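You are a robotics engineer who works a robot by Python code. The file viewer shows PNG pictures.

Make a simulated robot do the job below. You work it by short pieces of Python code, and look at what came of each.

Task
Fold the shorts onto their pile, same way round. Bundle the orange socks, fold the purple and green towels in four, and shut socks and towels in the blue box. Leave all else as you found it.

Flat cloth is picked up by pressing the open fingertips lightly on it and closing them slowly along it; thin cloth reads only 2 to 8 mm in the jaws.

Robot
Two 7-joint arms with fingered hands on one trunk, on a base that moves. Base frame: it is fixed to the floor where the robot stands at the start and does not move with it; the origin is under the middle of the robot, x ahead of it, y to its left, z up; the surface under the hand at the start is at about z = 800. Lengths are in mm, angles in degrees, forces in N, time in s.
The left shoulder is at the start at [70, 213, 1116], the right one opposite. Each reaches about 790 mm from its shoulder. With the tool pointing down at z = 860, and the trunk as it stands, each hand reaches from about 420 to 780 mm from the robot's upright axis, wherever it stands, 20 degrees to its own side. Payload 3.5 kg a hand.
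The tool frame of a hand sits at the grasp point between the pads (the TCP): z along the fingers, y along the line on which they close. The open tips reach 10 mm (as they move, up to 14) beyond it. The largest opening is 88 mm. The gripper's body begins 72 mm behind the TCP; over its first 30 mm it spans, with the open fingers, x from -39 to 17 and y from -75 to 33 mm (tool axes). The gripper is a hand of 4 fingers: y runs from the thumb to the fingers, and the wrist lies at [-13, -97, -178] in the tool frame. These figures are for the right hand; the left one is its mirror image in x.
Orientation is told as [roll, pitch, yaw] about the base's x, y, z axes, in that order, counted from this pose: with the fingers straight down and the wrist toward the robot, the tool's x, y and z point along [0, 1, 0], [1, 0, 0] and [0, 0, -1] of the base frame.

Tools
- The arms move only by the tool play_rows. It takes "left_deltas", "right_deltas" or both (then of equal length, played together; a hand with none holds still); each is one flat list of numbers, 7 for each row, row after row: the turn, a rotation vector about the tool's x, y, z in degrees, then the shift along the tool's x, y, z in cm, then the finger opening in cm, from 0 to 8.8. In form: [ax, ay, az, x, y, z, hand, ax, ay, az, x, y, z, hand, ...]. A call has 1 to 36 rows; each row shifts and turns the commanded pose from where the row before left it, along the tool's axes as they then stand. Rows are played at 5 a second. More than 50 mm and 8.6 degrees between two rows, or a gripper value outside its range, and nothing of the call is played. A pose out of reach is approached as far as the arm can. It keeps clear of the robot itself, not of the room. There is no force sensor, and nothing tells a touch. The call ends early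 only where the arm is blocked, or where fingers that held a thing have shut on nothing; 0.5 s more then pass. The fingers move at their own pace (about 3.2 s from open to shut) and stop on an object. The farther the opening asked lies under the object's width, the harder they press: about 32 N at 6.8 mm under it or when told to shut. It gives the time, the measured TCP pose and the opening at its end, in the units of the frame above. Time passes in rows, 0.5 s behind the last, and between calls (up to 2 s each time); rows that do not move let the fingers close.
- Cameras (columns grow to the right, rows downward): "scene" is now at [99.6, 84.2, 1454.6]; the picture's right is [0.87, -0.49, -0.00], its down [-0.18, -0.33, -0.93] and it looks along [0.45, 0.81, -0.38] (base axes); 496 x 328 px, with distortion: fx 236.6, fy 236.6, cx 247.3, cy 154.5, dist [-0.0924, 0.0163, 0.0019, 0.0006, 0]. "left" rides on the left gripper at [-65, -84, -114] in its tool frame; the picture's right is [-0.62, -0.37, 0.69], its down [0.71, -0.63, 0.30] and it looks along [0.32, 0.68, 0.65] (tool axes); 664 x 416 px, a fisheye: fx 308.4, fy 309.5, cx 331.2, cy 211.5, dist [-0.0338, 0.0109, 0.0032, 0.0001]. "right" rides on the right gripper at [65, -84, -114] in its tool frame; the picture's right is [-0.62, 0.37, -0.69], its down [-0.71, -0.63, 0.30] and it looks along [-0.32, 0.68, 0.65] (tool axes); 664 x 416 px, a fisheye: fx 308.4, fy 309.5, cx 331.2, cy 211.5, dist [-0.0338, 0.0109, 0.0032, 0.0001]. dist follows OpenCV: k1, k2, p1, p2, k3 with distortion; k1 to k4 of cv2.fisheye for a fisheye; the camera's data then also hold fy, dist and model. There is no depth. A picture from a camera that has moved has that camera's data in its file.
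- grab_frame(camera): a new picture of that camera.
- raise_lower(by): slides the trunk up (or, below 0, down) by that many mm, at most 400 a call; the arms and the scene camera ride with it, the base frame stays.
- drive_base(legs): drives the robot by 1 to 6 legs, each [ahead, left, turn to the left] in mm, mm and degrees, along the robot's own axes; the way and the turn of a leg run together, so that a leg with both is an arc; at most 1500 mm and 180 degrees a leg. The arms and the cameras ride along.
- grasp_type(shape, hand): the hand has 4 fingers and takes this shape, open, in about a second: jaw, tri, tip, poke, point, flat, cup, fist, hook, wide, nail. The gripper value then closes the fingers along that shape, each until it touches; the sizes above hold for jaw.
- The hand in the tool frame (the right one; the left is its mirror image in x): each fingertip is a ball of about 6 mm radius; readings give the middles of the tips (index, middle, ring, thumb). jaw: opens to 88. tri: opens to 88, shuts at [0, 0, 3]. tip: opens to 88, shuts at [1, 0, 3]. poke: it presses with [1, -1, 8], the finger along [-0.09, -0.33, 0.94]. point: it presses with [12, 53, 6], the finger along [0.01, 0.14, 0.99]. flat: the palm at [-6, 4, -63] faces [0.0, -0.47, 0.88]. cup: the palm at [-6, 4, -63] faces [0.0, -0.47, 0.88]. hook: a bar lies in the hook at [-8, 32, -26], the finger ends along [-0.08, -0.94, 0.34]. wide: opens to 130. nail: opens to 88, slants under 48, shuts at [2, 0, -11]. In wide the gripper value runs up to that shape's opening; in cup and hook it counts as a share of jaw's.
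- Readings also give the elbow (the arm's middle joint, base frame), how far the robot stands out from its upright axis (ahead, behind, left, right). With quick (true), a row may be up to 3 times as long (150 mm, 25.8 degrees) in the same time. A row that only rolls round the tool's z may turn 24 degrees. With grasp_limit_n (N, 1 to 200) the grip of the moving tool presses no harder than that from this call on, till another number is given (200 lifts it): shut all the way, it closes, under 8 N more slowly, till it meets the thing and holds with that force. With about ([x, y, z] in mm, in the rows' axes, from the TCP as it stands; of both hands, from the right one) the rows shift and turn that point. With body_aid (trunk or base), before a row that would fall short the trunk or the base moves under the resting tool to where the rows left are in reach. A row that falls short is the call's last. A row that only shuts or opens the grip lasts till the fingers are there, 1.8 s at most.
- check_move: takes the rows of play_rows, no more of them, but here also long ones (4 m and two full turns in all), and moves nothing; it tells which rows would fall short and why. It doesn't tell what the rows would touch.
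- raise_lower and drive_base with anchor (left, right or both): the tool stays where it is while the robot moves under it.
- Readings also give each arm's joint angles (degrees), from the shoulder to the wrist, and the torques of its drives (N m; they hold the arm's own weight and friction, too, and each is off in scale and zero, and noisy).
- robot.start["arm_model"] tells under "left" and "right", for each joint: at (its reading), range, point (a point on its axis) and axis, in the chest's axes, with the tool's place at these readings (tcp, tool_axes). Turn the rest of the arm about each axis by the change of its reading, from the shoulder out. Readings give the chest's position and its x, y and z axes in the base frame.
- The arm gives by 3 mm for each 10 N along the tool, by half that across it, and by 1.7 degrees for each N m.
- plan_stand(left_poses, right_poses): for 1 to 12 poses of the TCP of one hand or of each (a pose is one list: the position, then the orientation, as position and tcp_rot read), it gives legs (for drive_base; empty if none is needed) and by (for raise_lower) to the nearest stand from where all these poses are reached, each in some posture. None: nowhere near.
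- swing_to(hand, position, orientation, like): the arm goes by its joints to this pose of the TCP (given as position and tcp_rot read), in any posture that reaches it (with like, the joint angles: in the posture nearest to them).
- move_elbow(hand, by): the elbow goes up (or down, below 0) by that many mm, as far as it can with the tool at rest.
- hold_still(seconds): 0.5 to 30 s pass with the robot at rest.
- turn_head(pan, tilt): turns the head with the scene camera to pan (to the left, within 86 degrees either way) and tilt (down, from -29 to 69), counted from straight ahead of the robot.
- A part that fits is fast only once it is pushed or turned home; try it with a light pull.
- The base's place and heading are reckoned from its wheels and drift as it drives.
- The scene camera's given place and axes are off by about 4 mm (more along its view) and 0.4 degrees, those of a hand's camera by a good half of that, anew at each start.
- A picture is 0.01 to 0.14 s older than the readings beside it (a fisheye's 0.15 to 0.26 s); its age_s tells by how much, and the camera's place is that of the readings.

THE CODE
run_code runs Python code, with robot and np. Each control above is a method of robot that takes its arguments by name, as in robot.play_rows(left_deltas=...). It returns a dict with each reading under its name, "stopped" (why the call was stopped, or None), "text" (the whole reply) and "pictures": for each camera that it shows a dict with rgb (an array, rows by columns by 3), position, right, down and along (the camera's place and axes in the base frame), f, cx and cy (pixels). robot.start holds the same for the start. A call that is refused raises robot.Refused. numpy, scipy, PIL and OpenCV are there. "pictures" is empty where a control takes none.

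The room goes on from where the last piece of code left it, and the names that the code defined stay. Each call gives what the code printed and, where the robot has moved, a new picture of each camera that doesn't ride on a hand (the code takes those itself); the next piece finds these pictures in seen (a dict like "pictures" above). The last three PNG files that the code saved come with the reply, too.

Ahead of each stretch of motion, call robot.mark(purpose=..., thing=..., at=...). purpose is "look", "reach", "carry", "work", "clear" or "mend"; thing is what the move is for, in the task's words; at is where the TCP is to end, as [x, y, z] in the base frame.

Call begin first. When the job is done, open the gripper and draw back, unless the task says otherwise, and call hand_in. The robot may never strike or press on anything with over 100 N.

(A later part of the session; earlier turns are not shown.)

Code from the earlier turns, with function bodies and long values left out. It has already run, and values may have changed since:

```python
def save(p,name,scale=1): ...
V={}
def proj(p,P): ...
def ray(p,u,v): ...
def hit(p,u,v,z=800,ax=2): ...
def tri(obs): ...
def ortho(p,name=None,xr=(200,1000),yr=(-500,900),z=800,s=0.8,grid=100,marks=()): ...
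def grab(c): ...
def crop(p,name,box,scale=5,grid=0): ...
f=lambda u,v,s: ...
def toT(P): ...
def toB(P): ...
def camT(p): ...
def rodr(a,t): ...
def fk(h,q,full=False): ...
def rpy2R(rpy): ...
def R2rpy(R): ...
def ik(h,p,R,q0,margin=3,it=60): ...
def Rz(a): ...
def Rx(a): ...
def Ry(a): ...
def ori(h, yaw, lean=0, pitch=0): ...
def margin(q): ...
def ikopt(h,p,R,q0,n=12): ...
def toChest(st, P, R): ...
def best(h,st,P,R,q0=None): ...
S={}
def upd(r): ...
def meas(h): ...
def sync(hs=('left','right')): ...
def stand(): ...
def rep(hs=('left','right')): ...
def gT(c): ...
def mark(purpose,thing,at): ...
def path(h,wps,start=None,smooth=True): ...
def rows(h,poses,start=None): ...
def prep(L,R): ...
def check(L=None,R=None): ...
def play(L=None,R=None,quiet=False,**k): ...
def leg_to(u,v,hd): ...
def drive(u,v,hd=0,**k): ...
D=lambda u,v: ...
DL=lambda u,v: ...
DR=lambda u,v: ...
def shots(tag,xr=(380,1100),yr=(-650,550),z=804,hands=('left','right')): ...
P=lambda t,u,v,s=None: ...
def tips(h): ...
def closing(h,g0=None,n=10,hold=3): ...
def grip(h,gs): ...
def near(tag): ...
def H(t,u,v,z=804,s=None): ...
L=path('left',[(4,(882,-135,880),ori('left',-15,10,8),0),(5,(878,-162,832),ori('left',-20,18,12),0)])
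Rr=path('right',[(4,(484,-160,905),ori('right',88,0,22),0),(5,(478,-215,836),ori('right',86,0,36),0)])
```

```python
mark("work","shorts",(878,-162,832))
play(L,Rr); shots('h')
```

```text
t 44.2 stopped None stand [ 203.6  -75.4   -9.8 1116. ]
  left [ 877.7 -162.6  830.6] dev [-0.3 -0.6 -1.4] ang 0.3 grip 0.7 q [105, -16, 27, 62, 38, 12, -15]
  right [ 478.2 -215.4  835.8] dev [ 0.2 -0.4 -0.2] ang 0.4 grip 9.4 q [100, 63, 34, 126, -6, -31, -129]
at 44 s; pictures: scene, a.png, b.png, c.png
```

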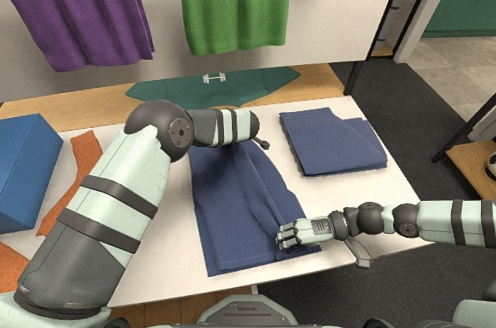

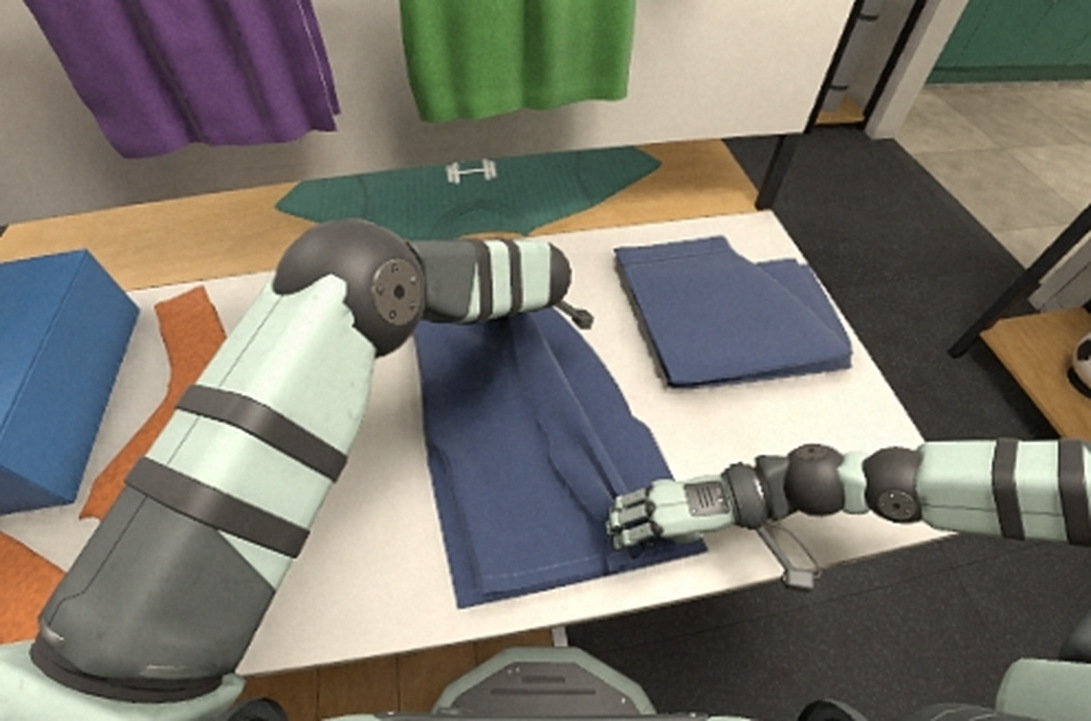

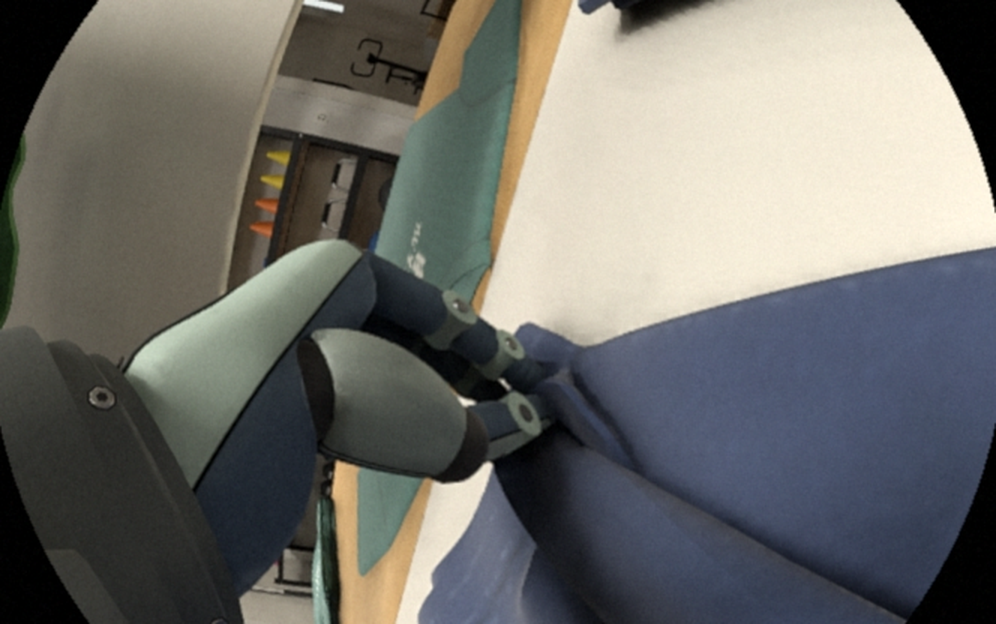

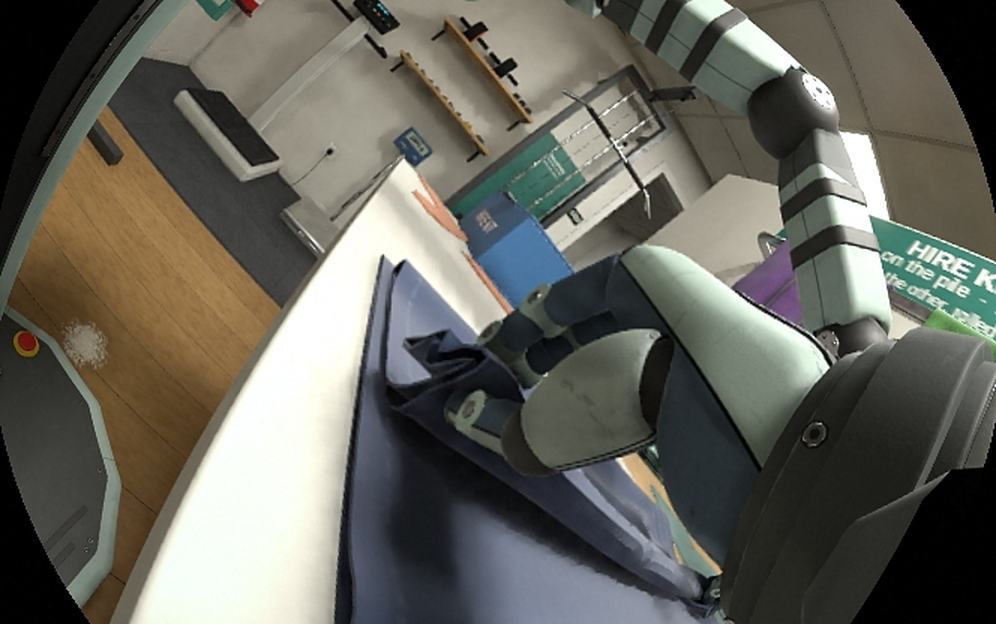

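```python
mark("work","shorts",(480,-310,832))
Rr=path('right',[(3,(478,-213,836),ori('right',86,0,30),24),(4,(479,-228,831),ori('right',86,0,12),24),(5,(480,-275,829),ori('right',86,0,5),24)])
play(None,Rr); shots('i')
```

```text
t 47.7 stopped None stand [ 203.6  -75.4   -9.8 1116.1]
  right [ 480.2 -273.8  829.2] dev [0.2 1.2 0.2] ang 0.2 grip 23.8 q [123, 58, 29, 134, 20, -14, -120]
at 48 s; pictures: scene, a.png, b.png, c.png
```

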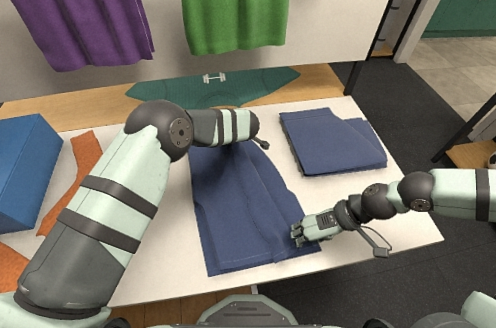

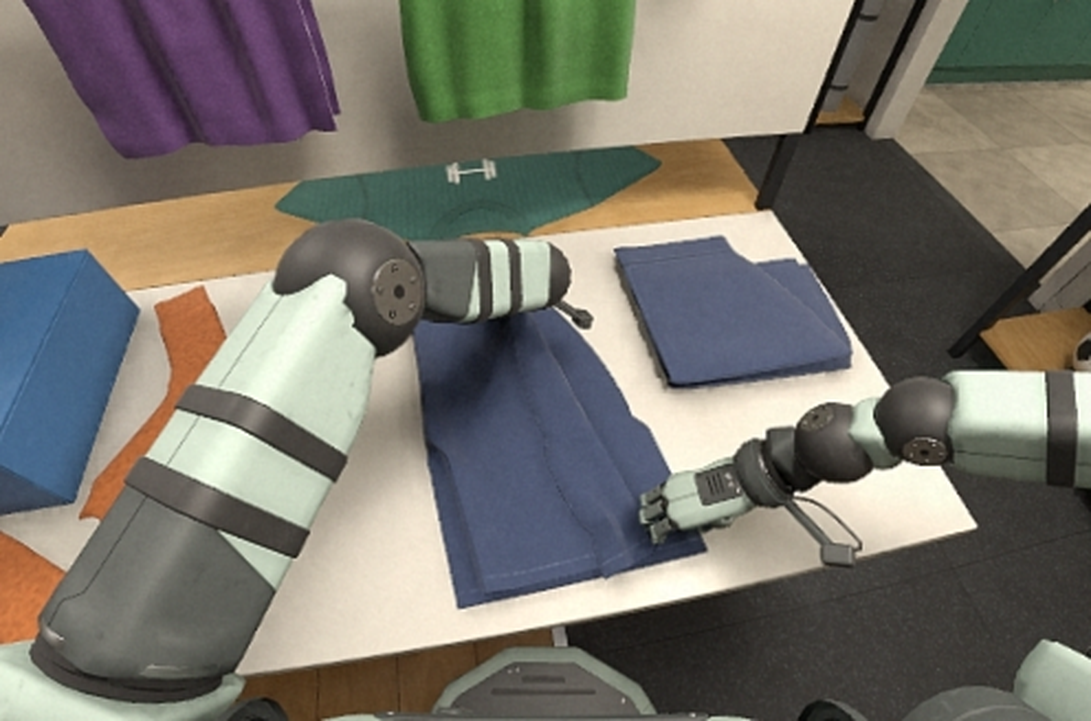

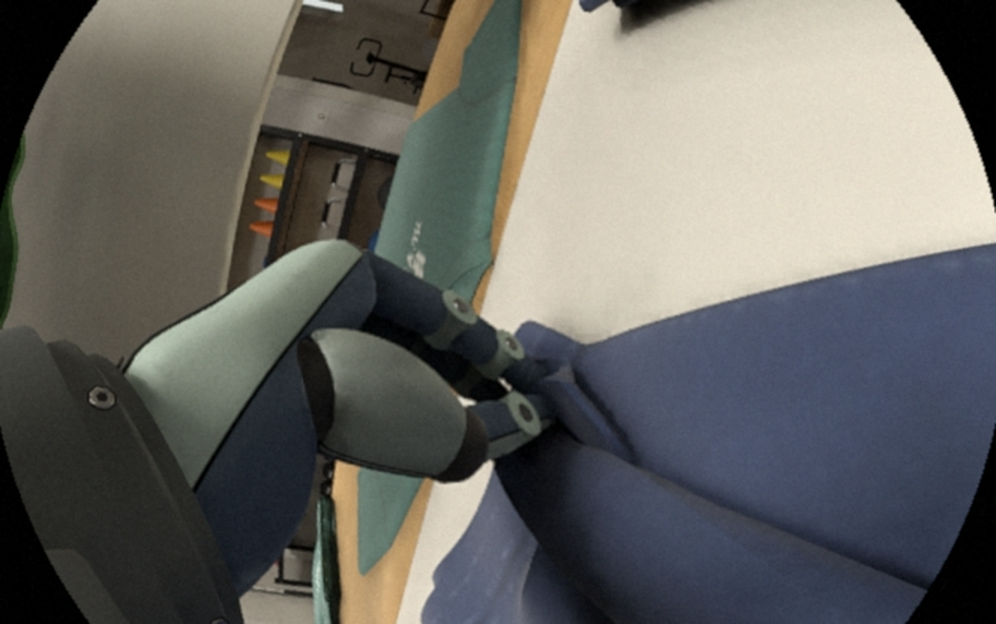

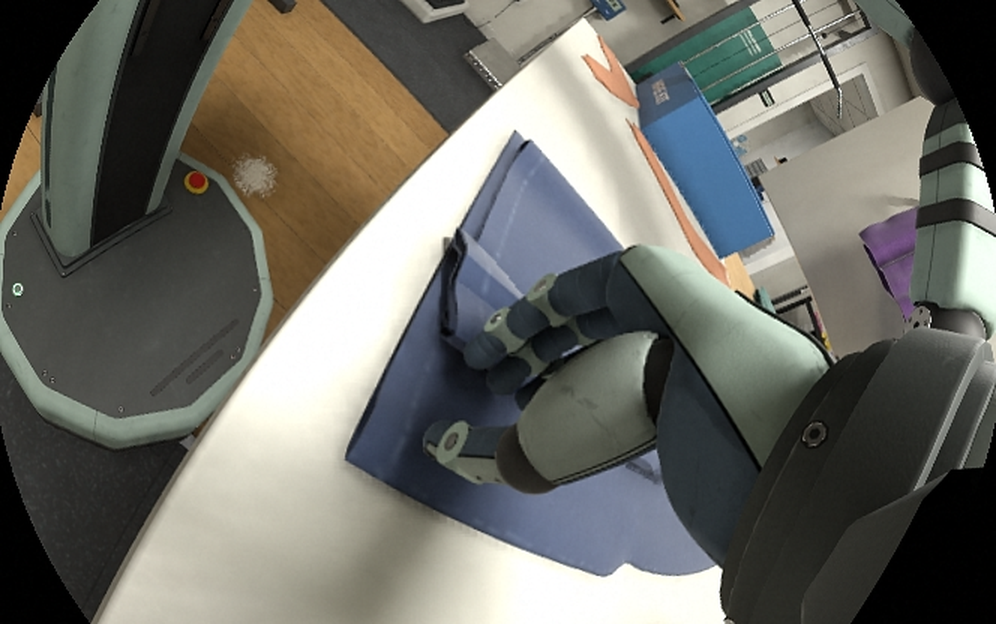

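```python
ortho(V['i'],'a.png',xr=(420,980),yr=(-380,80),z=815,s=1.8,grid=50)
crop(V['ir'],'b.png',(220,70,480,400),3.2)
crop(V['i'],'c.png',(180,130,340,290),6)
print(tri([P('i',604,577),P('ir',446,238)]),tri([P('i',478,592),P('ir',527,139)]),tri([P('i',458,607),P('ir',515,130)]),tri([P('i',708,550),P('ir',346,457)]))
```

```text
(array([ 455.9, -188.7,  802.8]), [5.2, 5.2]) (array([461.7, -50.7, 812.1]), [5.5, 5.5]) (array([453.2, -26.9, 799.7]), [4.8, 4.8]) (array([ 461.7, -309.3,  810.2]), [4.4, 4.4])
at 48 s; pictures: a.png, b.png, c.png
```

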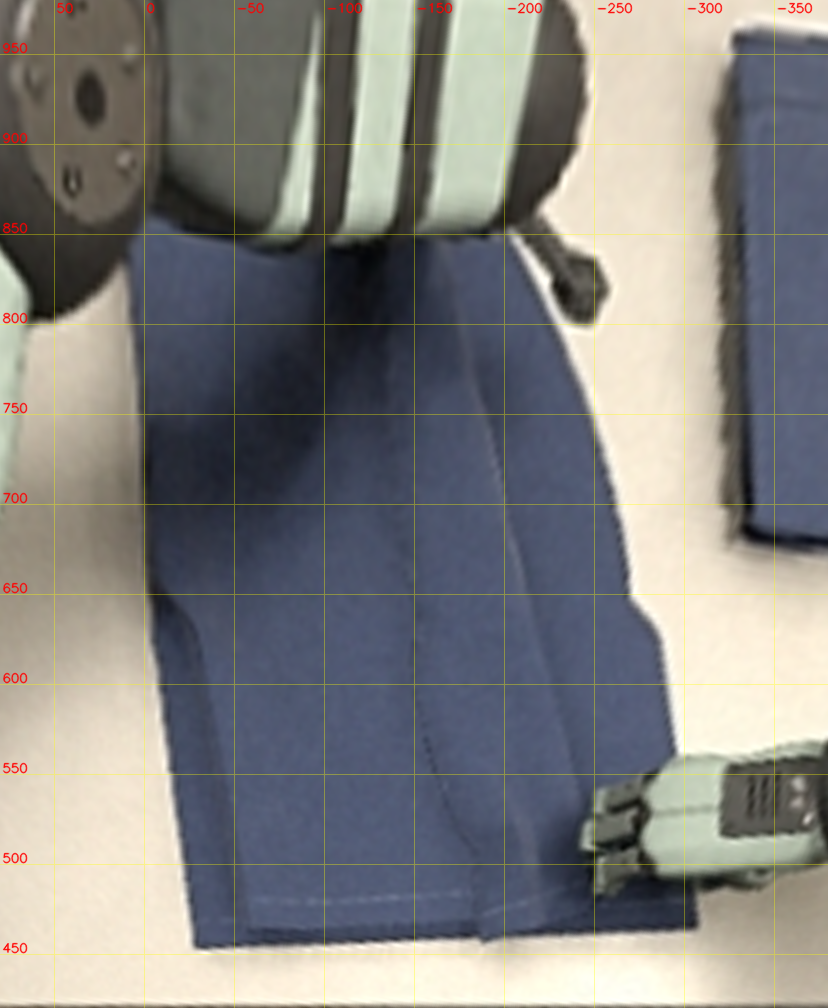

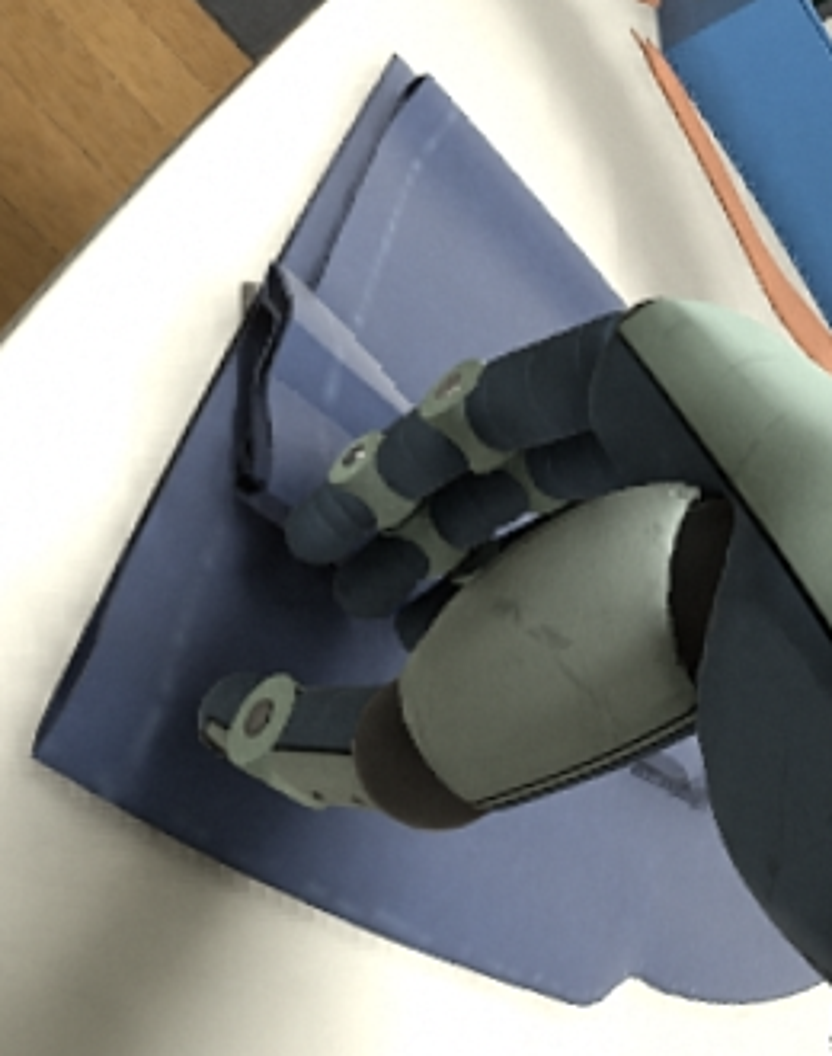

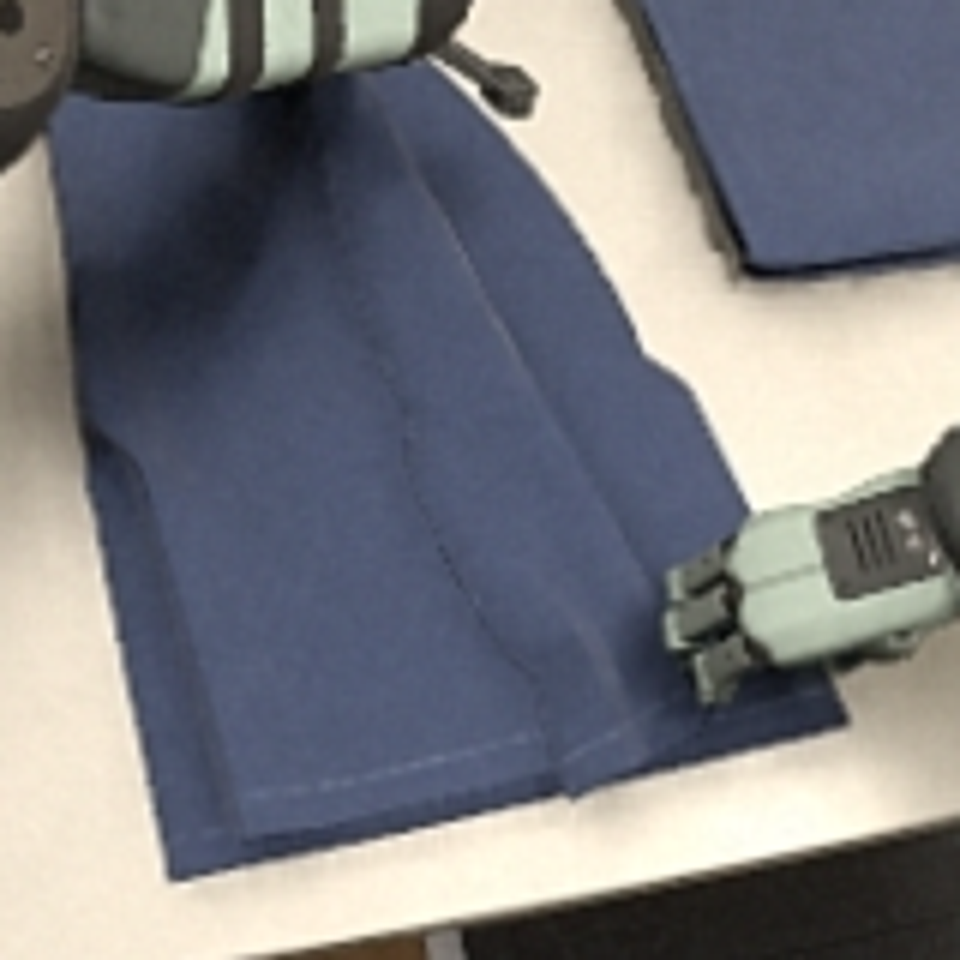

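```python
mark("mend","shorts",(575,-153,813))
Ro=ori('right',84,0,0)
Rr=path('right',[(4,(515,-225,852),ori('right',85,0,3),13),(4,(575,-153,835),Ro,13),(4,(575,-153,813),Ro,13)])
play(None,Rr); print(S['right_fingertips'])
V['jr']=gT('right'); crop(V['jr'],'b.png',(144,110,464,410),3)
V['j']=gT('scene'); crop(V['j'],'a.png',(180,130,340,290),6)
```

```text
t 51.1 stopped None stand [ 203.7  -75.3   -9.8 1116.8]
  right [ 574.7 -152.3  813.3] dev [-0.3  0.7  0.3] ang 0.4 grip 11.5 q [110, 24, 46, 116, 14, -7, -96]
[[5.5, 13.9, 2.9], [-10.5, 12.4, 3.4], [-22.8, 12.6, -0.6], [0.4, -13.0, 2.9]]
at 51 s; pictures: scene, b.png, a.png
```

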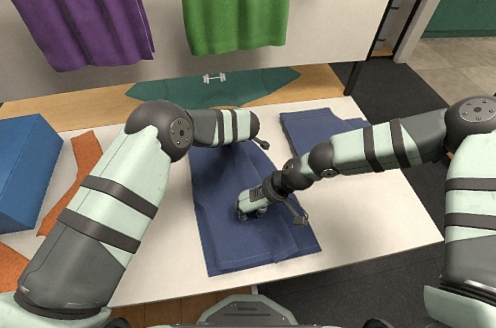

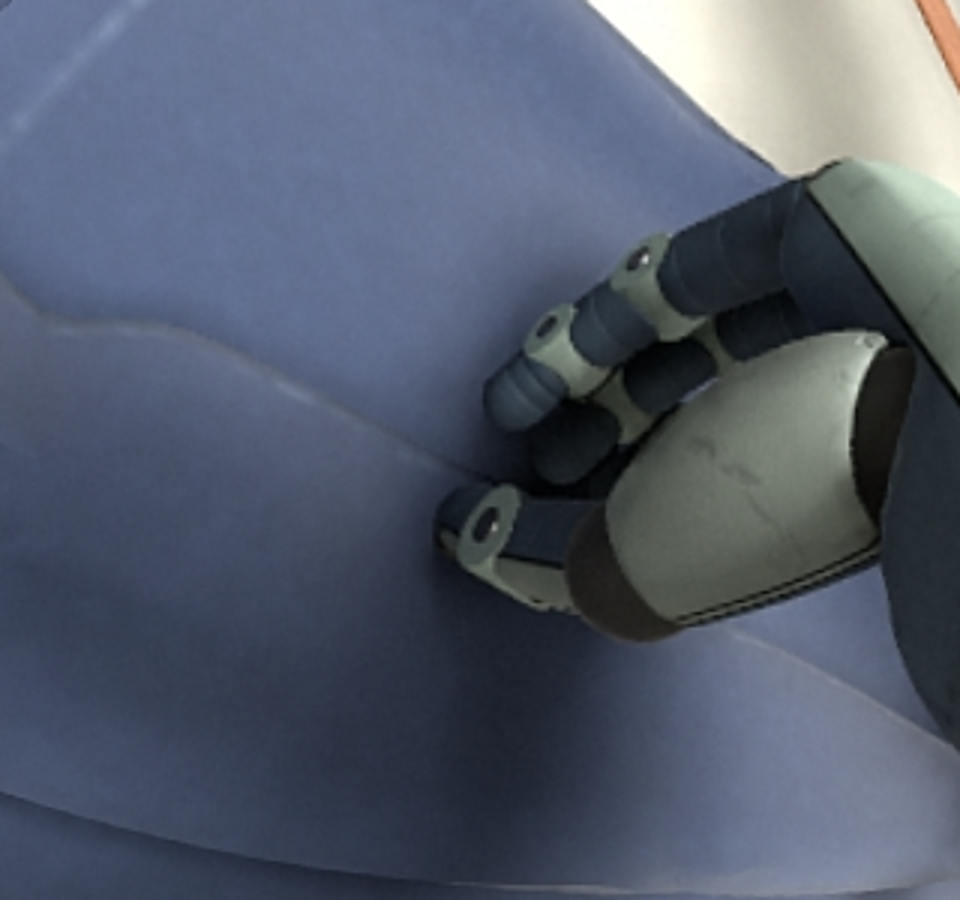

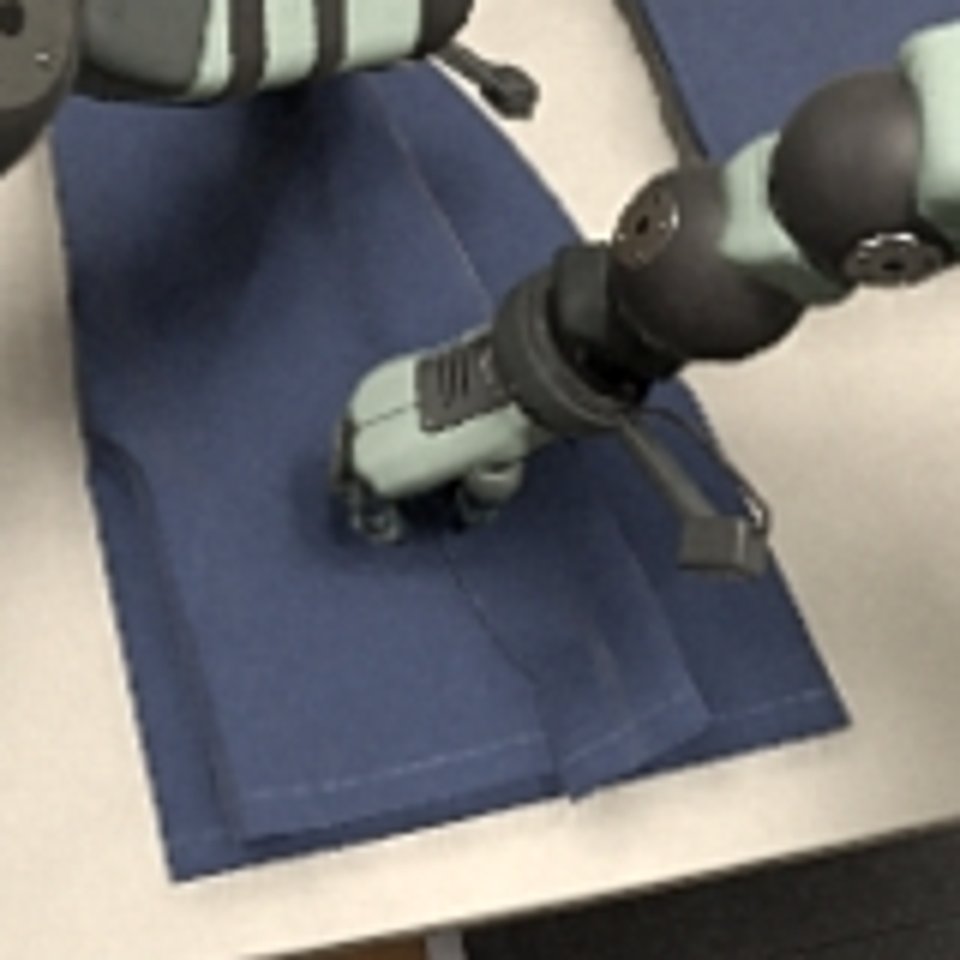

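```python
mark("mend","shorts",(571,-190,809))
Ro=ori('right',84,0,1); yv=Ro[:,1].copy(); yv[2]=0
p0=np.array([575,-153,809.])
Rr=path('right',[(2,p0,Ro,13)])+[(p0-yv*(g-13)/2,Ro,g) for g in np.linspace(18,88,15)]+[(p0-yv*37.5,Ro,88)]
play(None,Rr); print(S['right_fingertips'])
V['jr']=gT('right'); save(V['jr'],'b.png',1.5)
V['j']=gT('scene'); crop(V['j'],'a.png',(180,130,340,290),6)
```

```text
t 55.1 stopped None stand [ 203.6  -75.4   -9.8 1116.3]
  right [ 571.6 -188.3  810.8] dev [0.6 2.  1.8] ang 0.6 grip 81.7 q [110, 31, 43, 117, 14, -9, -102]
[[5.5, 49.3, 2.7], [-8.8, 52.9, 2.9], [-22.8, 50.0, 1.1], [1.8, -50.5, 1.0]]
at 56 s; pictures: scene, b.png, a.png
```

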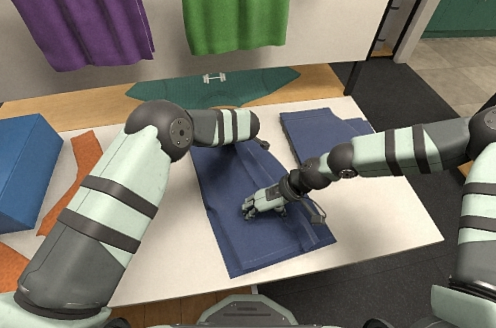

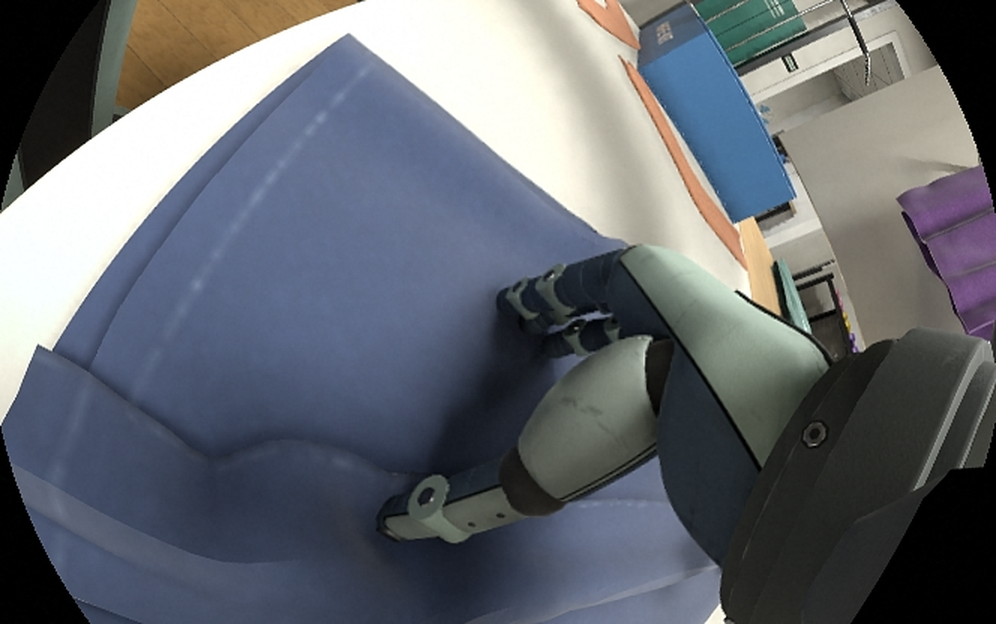

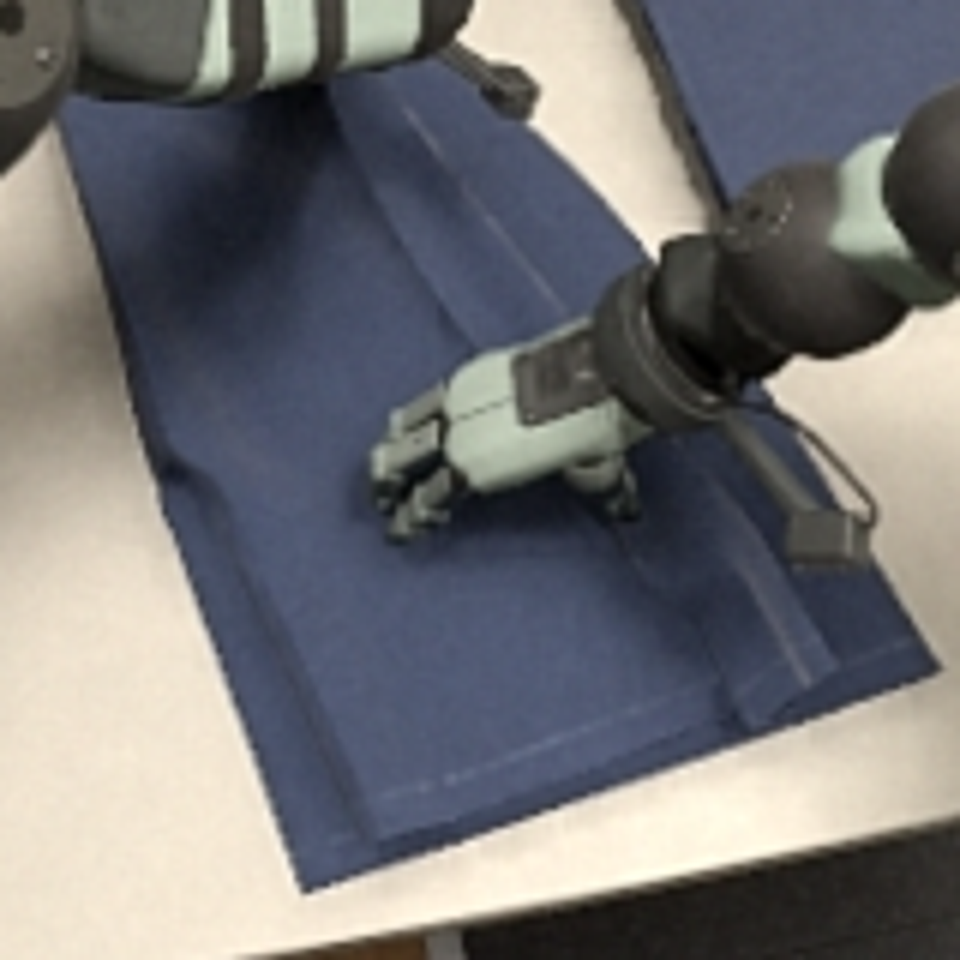

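```python
ortho(V['j'],'a.png',xr=(420,980),yr=(-420,80),z=812,s=1.8,grid=50)
V['jl']=gT('left'); save(V['jl'],'b.png',1.5)
ortho(V['jl'],'c.png',xr=(620,980),yr=(-420,80),z=812,s=1.8,grid=50)
```

```text
at 56 s; pictures: a.png, b.png, c.png
```

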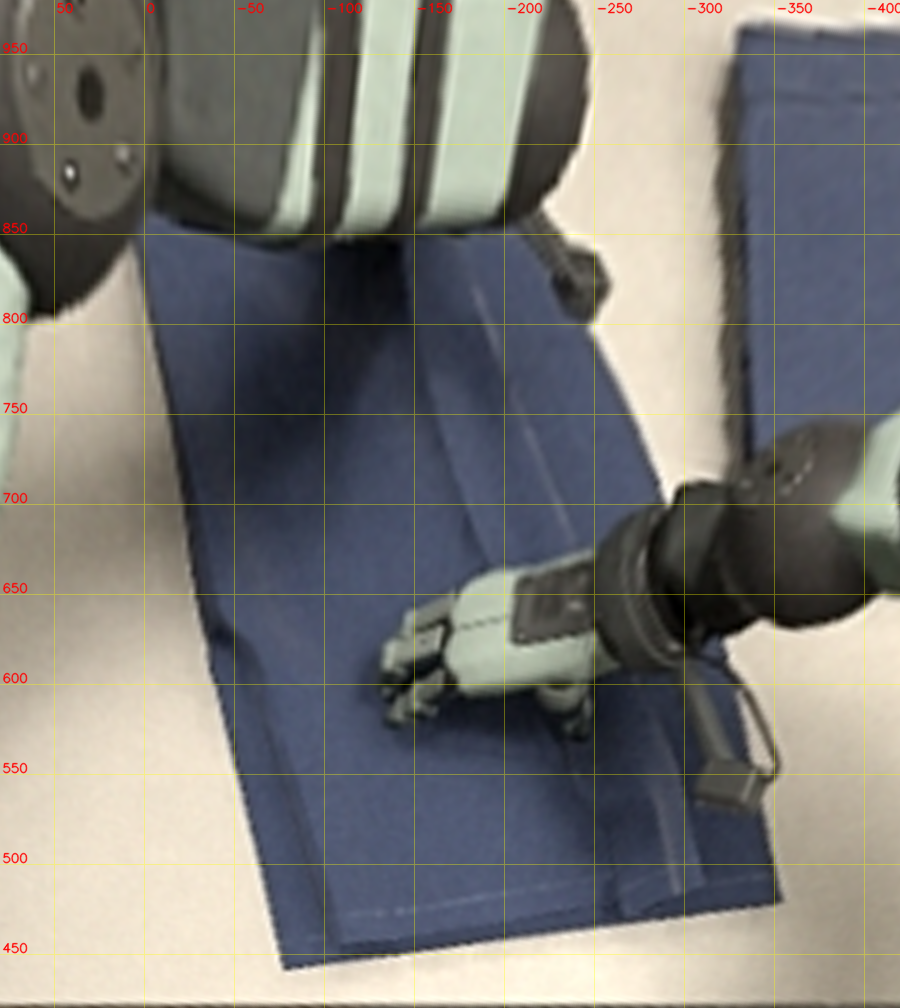

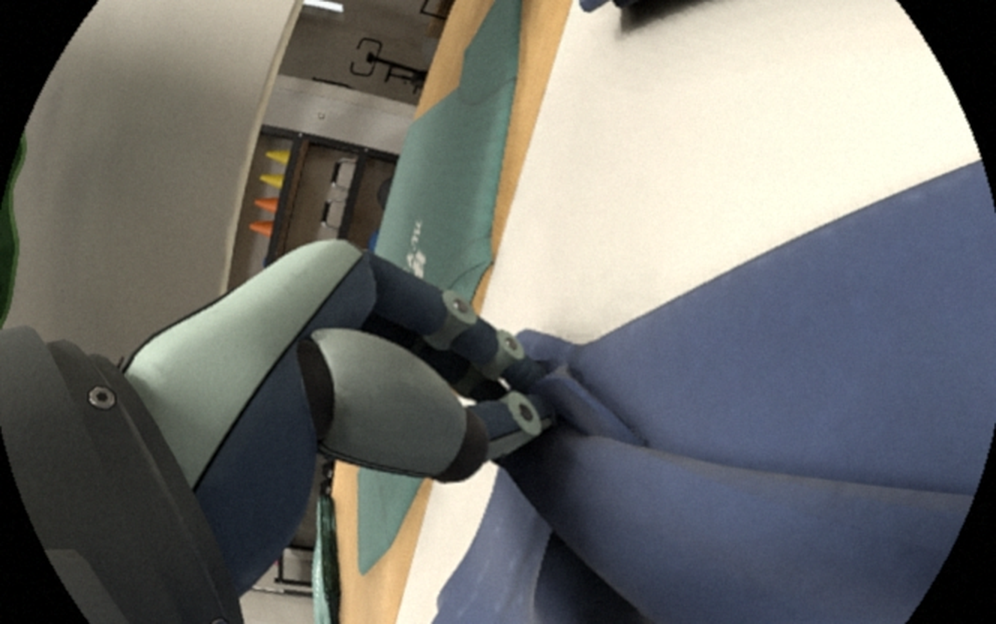

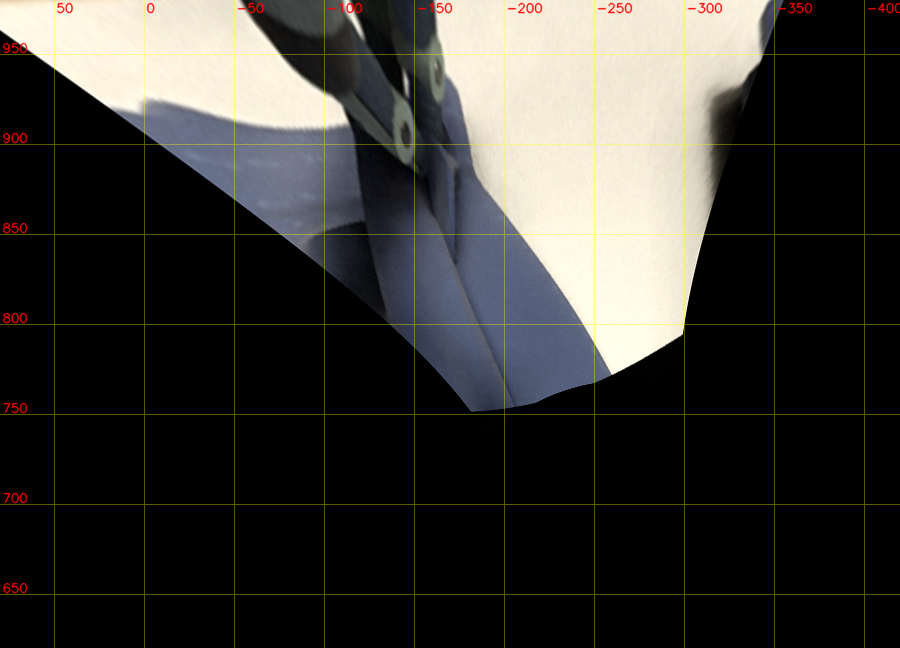

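```python
mark("mend","shorts",(612,-246,825))
Rr=path('right',[(3,(575,-195,835),ori('right',88,0,2),88),(5,(612,-246,826),ori('right',109,0,4),88)])
play(None,Rr); print(S['right_fingertips'])
V['kr']=gT('right'); save(V['kr'],'b.png',1.5)
ortho(V['kr'],'a.png',xr=(450,750),yr=(-400,-100),z=810,s=3,grid=50,marks=tips('right'))
```

```text
t 57.7 stopped None stand [ 203.7  -75.3   -9.8 1116.1]
  right [ 612.6 -245.4  825.4] dev [ 0.6  0.6 -0.6] ang 0.1 grip 82.3 q [112, 27, 37, 96, 12, -45, -125]
[[5.1, 45.8, 2.9], [-8.9, 49.8, 3.6], [-22.8, 50.0, 1.1], [0.5, -51.3, 1.3]]
at 58 s; pictures: scene, b.png, a.png
```

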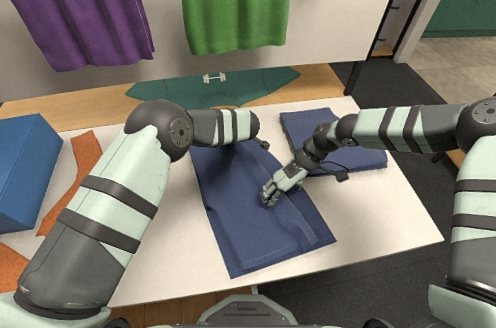

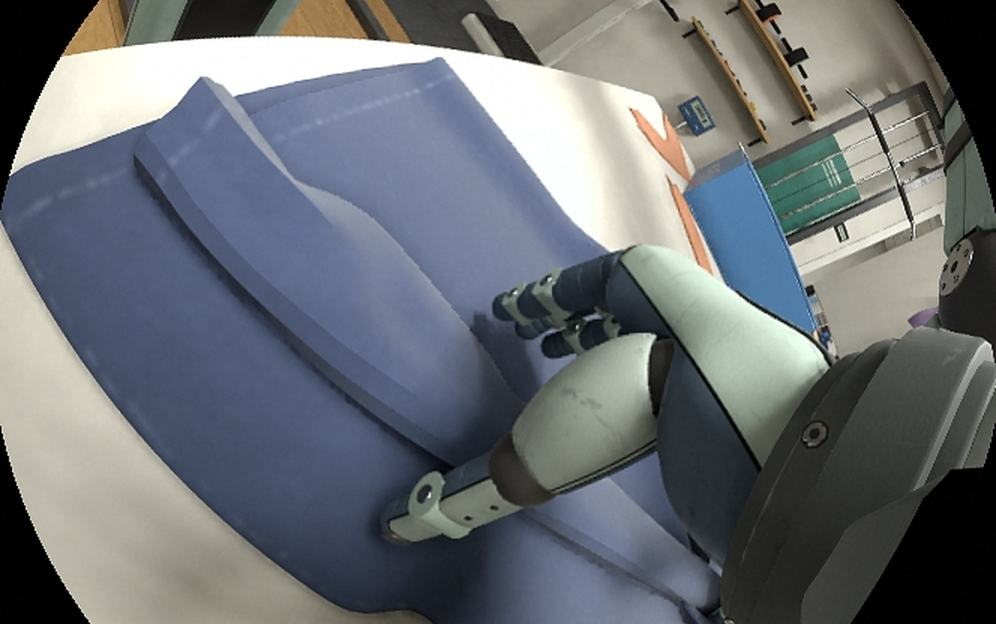

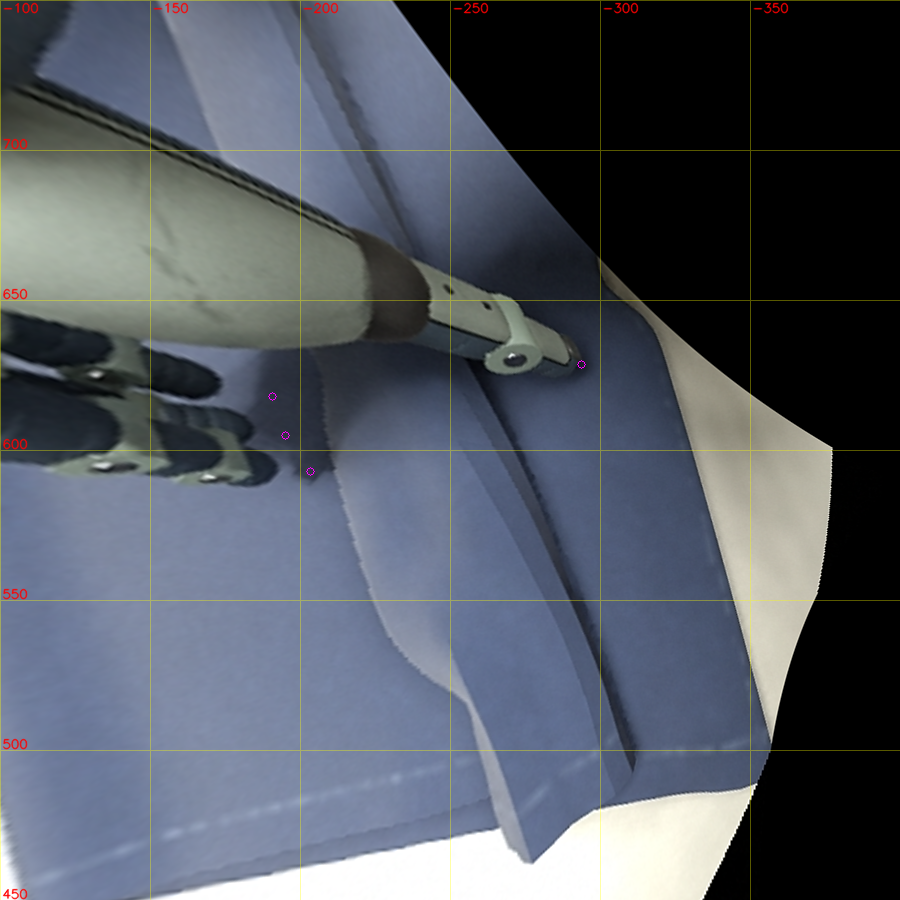

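```python
mark("mend","shorts",(621,-273,811))
def thumbfix(h,tp,yaw,g,dz):
    # pose with thumb-tip centre at tp, fingers dz higher than thumb
    span=g+12; pit=np.degrees(np.arcsin((dz+1.5)/span)); R=ori(h,yaw,0,pit)
    return (np.array(tp)-R@np.array([0,-span/2,1.3]),R,g)
tp=(627,-289,804.5)
p,R,g=thumbfix('right',tp,109,88,5.5); print(p)
Rr=path('right',[(4,p,R,88)])+[thumbfix('right',tp,109,g,5.5) for g in np.linspace(83,26,13)]
Rr+=[Rr[-1]]
play(None,Rr); print(S['right_fingertips'])
V['kr']=gT('right'); save(V['kr'],'b.png',1.5)
V['k']=gT('scene'); crop(V['k'],'a.png',(180,130,360,290),6)
```

```text
[ 610.8 -241.9  809.3]
t 61.8 stopped None stand [ 203.6  -75.4   -9.8 1116.1]
  right [ 621.4 -271.6  809.3] dev [ 0.4 -0.   0. ] ang 0.4 grip 18.2 q [107, 30, 35, 88, 8, -54, -129]
[[4.8, 12.1, 3.0], [-9.0, 14.1, 2.5], [-23.3, 12.3, 0.3], [0.5, -6.5, 0.9]]
at 62 s; pictures: scene, b.png, a.png
```

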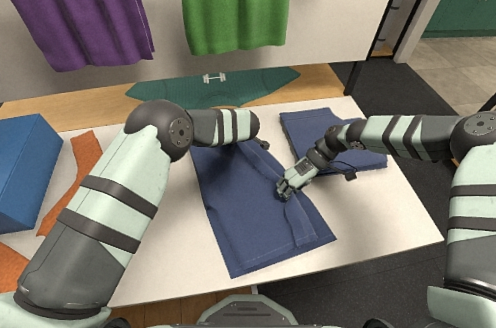

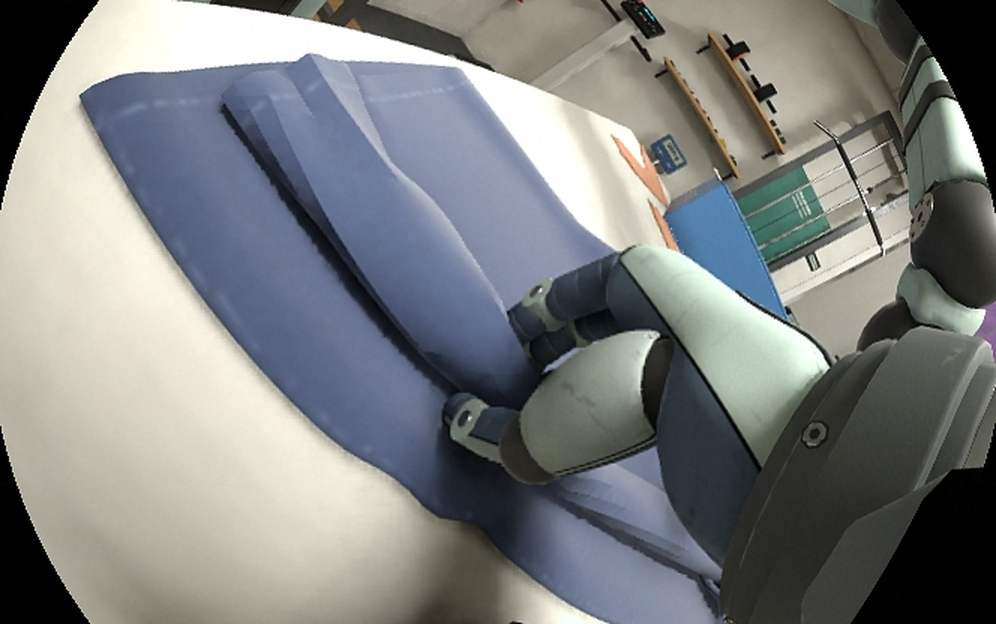

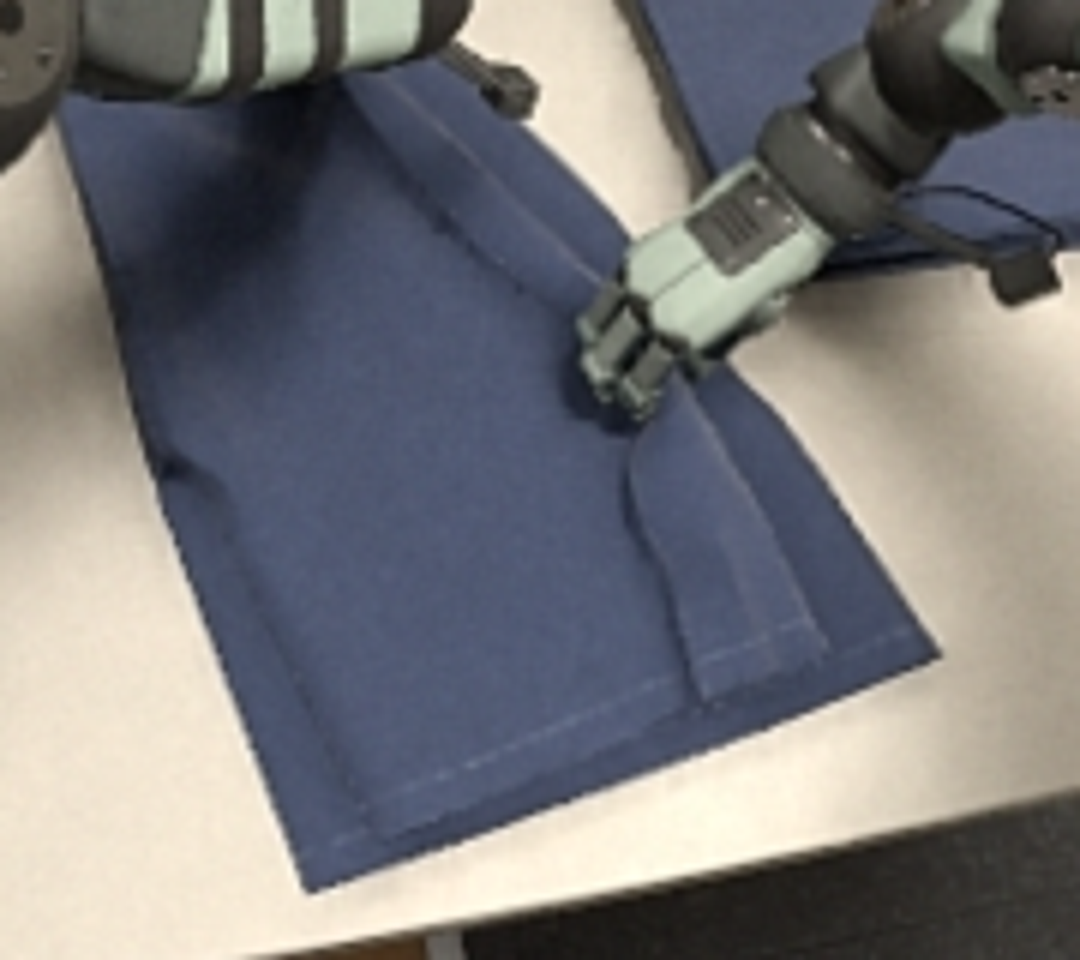

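```python
def fingfix(h,fp,yaw,g,pit,lean=0):
    R=ori(h,yaw,lean,pit); return (np.array(fp)-R@np.array([0,(g+12)/2,3]),R,g)
mark("mend","shorts",(618,-362,822))
a=fingfix('right',(617,-260,812),105,40,0); b=fingfix('right',(618,-290,814),98,50,-14); c=fingfix('right',(616,-335,817),93,50,-18)
print(a[0],b[0],c[0])
Rr=path('right',[(4,*a),(4,*b),(4,*c)])
play(None,Rr); print(S['right_fingertips'])
V['kr']=gT('right'); save(V['kr'],'b.png',1.5)
V['k']=gT('scene'); crop(V['k'],'a.png',(180,130,360,290),6)
```

```text
[ 623.7 -285.1  815. ] [ 622.1 -319.1  824.4] [ 617.5 -363.5  829.4]
t 64.9 stopped None stand [ 203.6  -75.4   -9.8 1116. ]
  right [ 617.4 -363.5  829.1] dev [-0.1  0.  -0.3] ang 0.3 grip 49.0 q [124, 30, 27, 102, 25, -31, -122]
[[4.5, 31.7, 2.6], [-8.9, 30.6, 2.6], [-23.2, 32.3, 0.1], [0.9, -32.7, 2.0]]
at 65 s; pictures: scene, b.png, a.png
```

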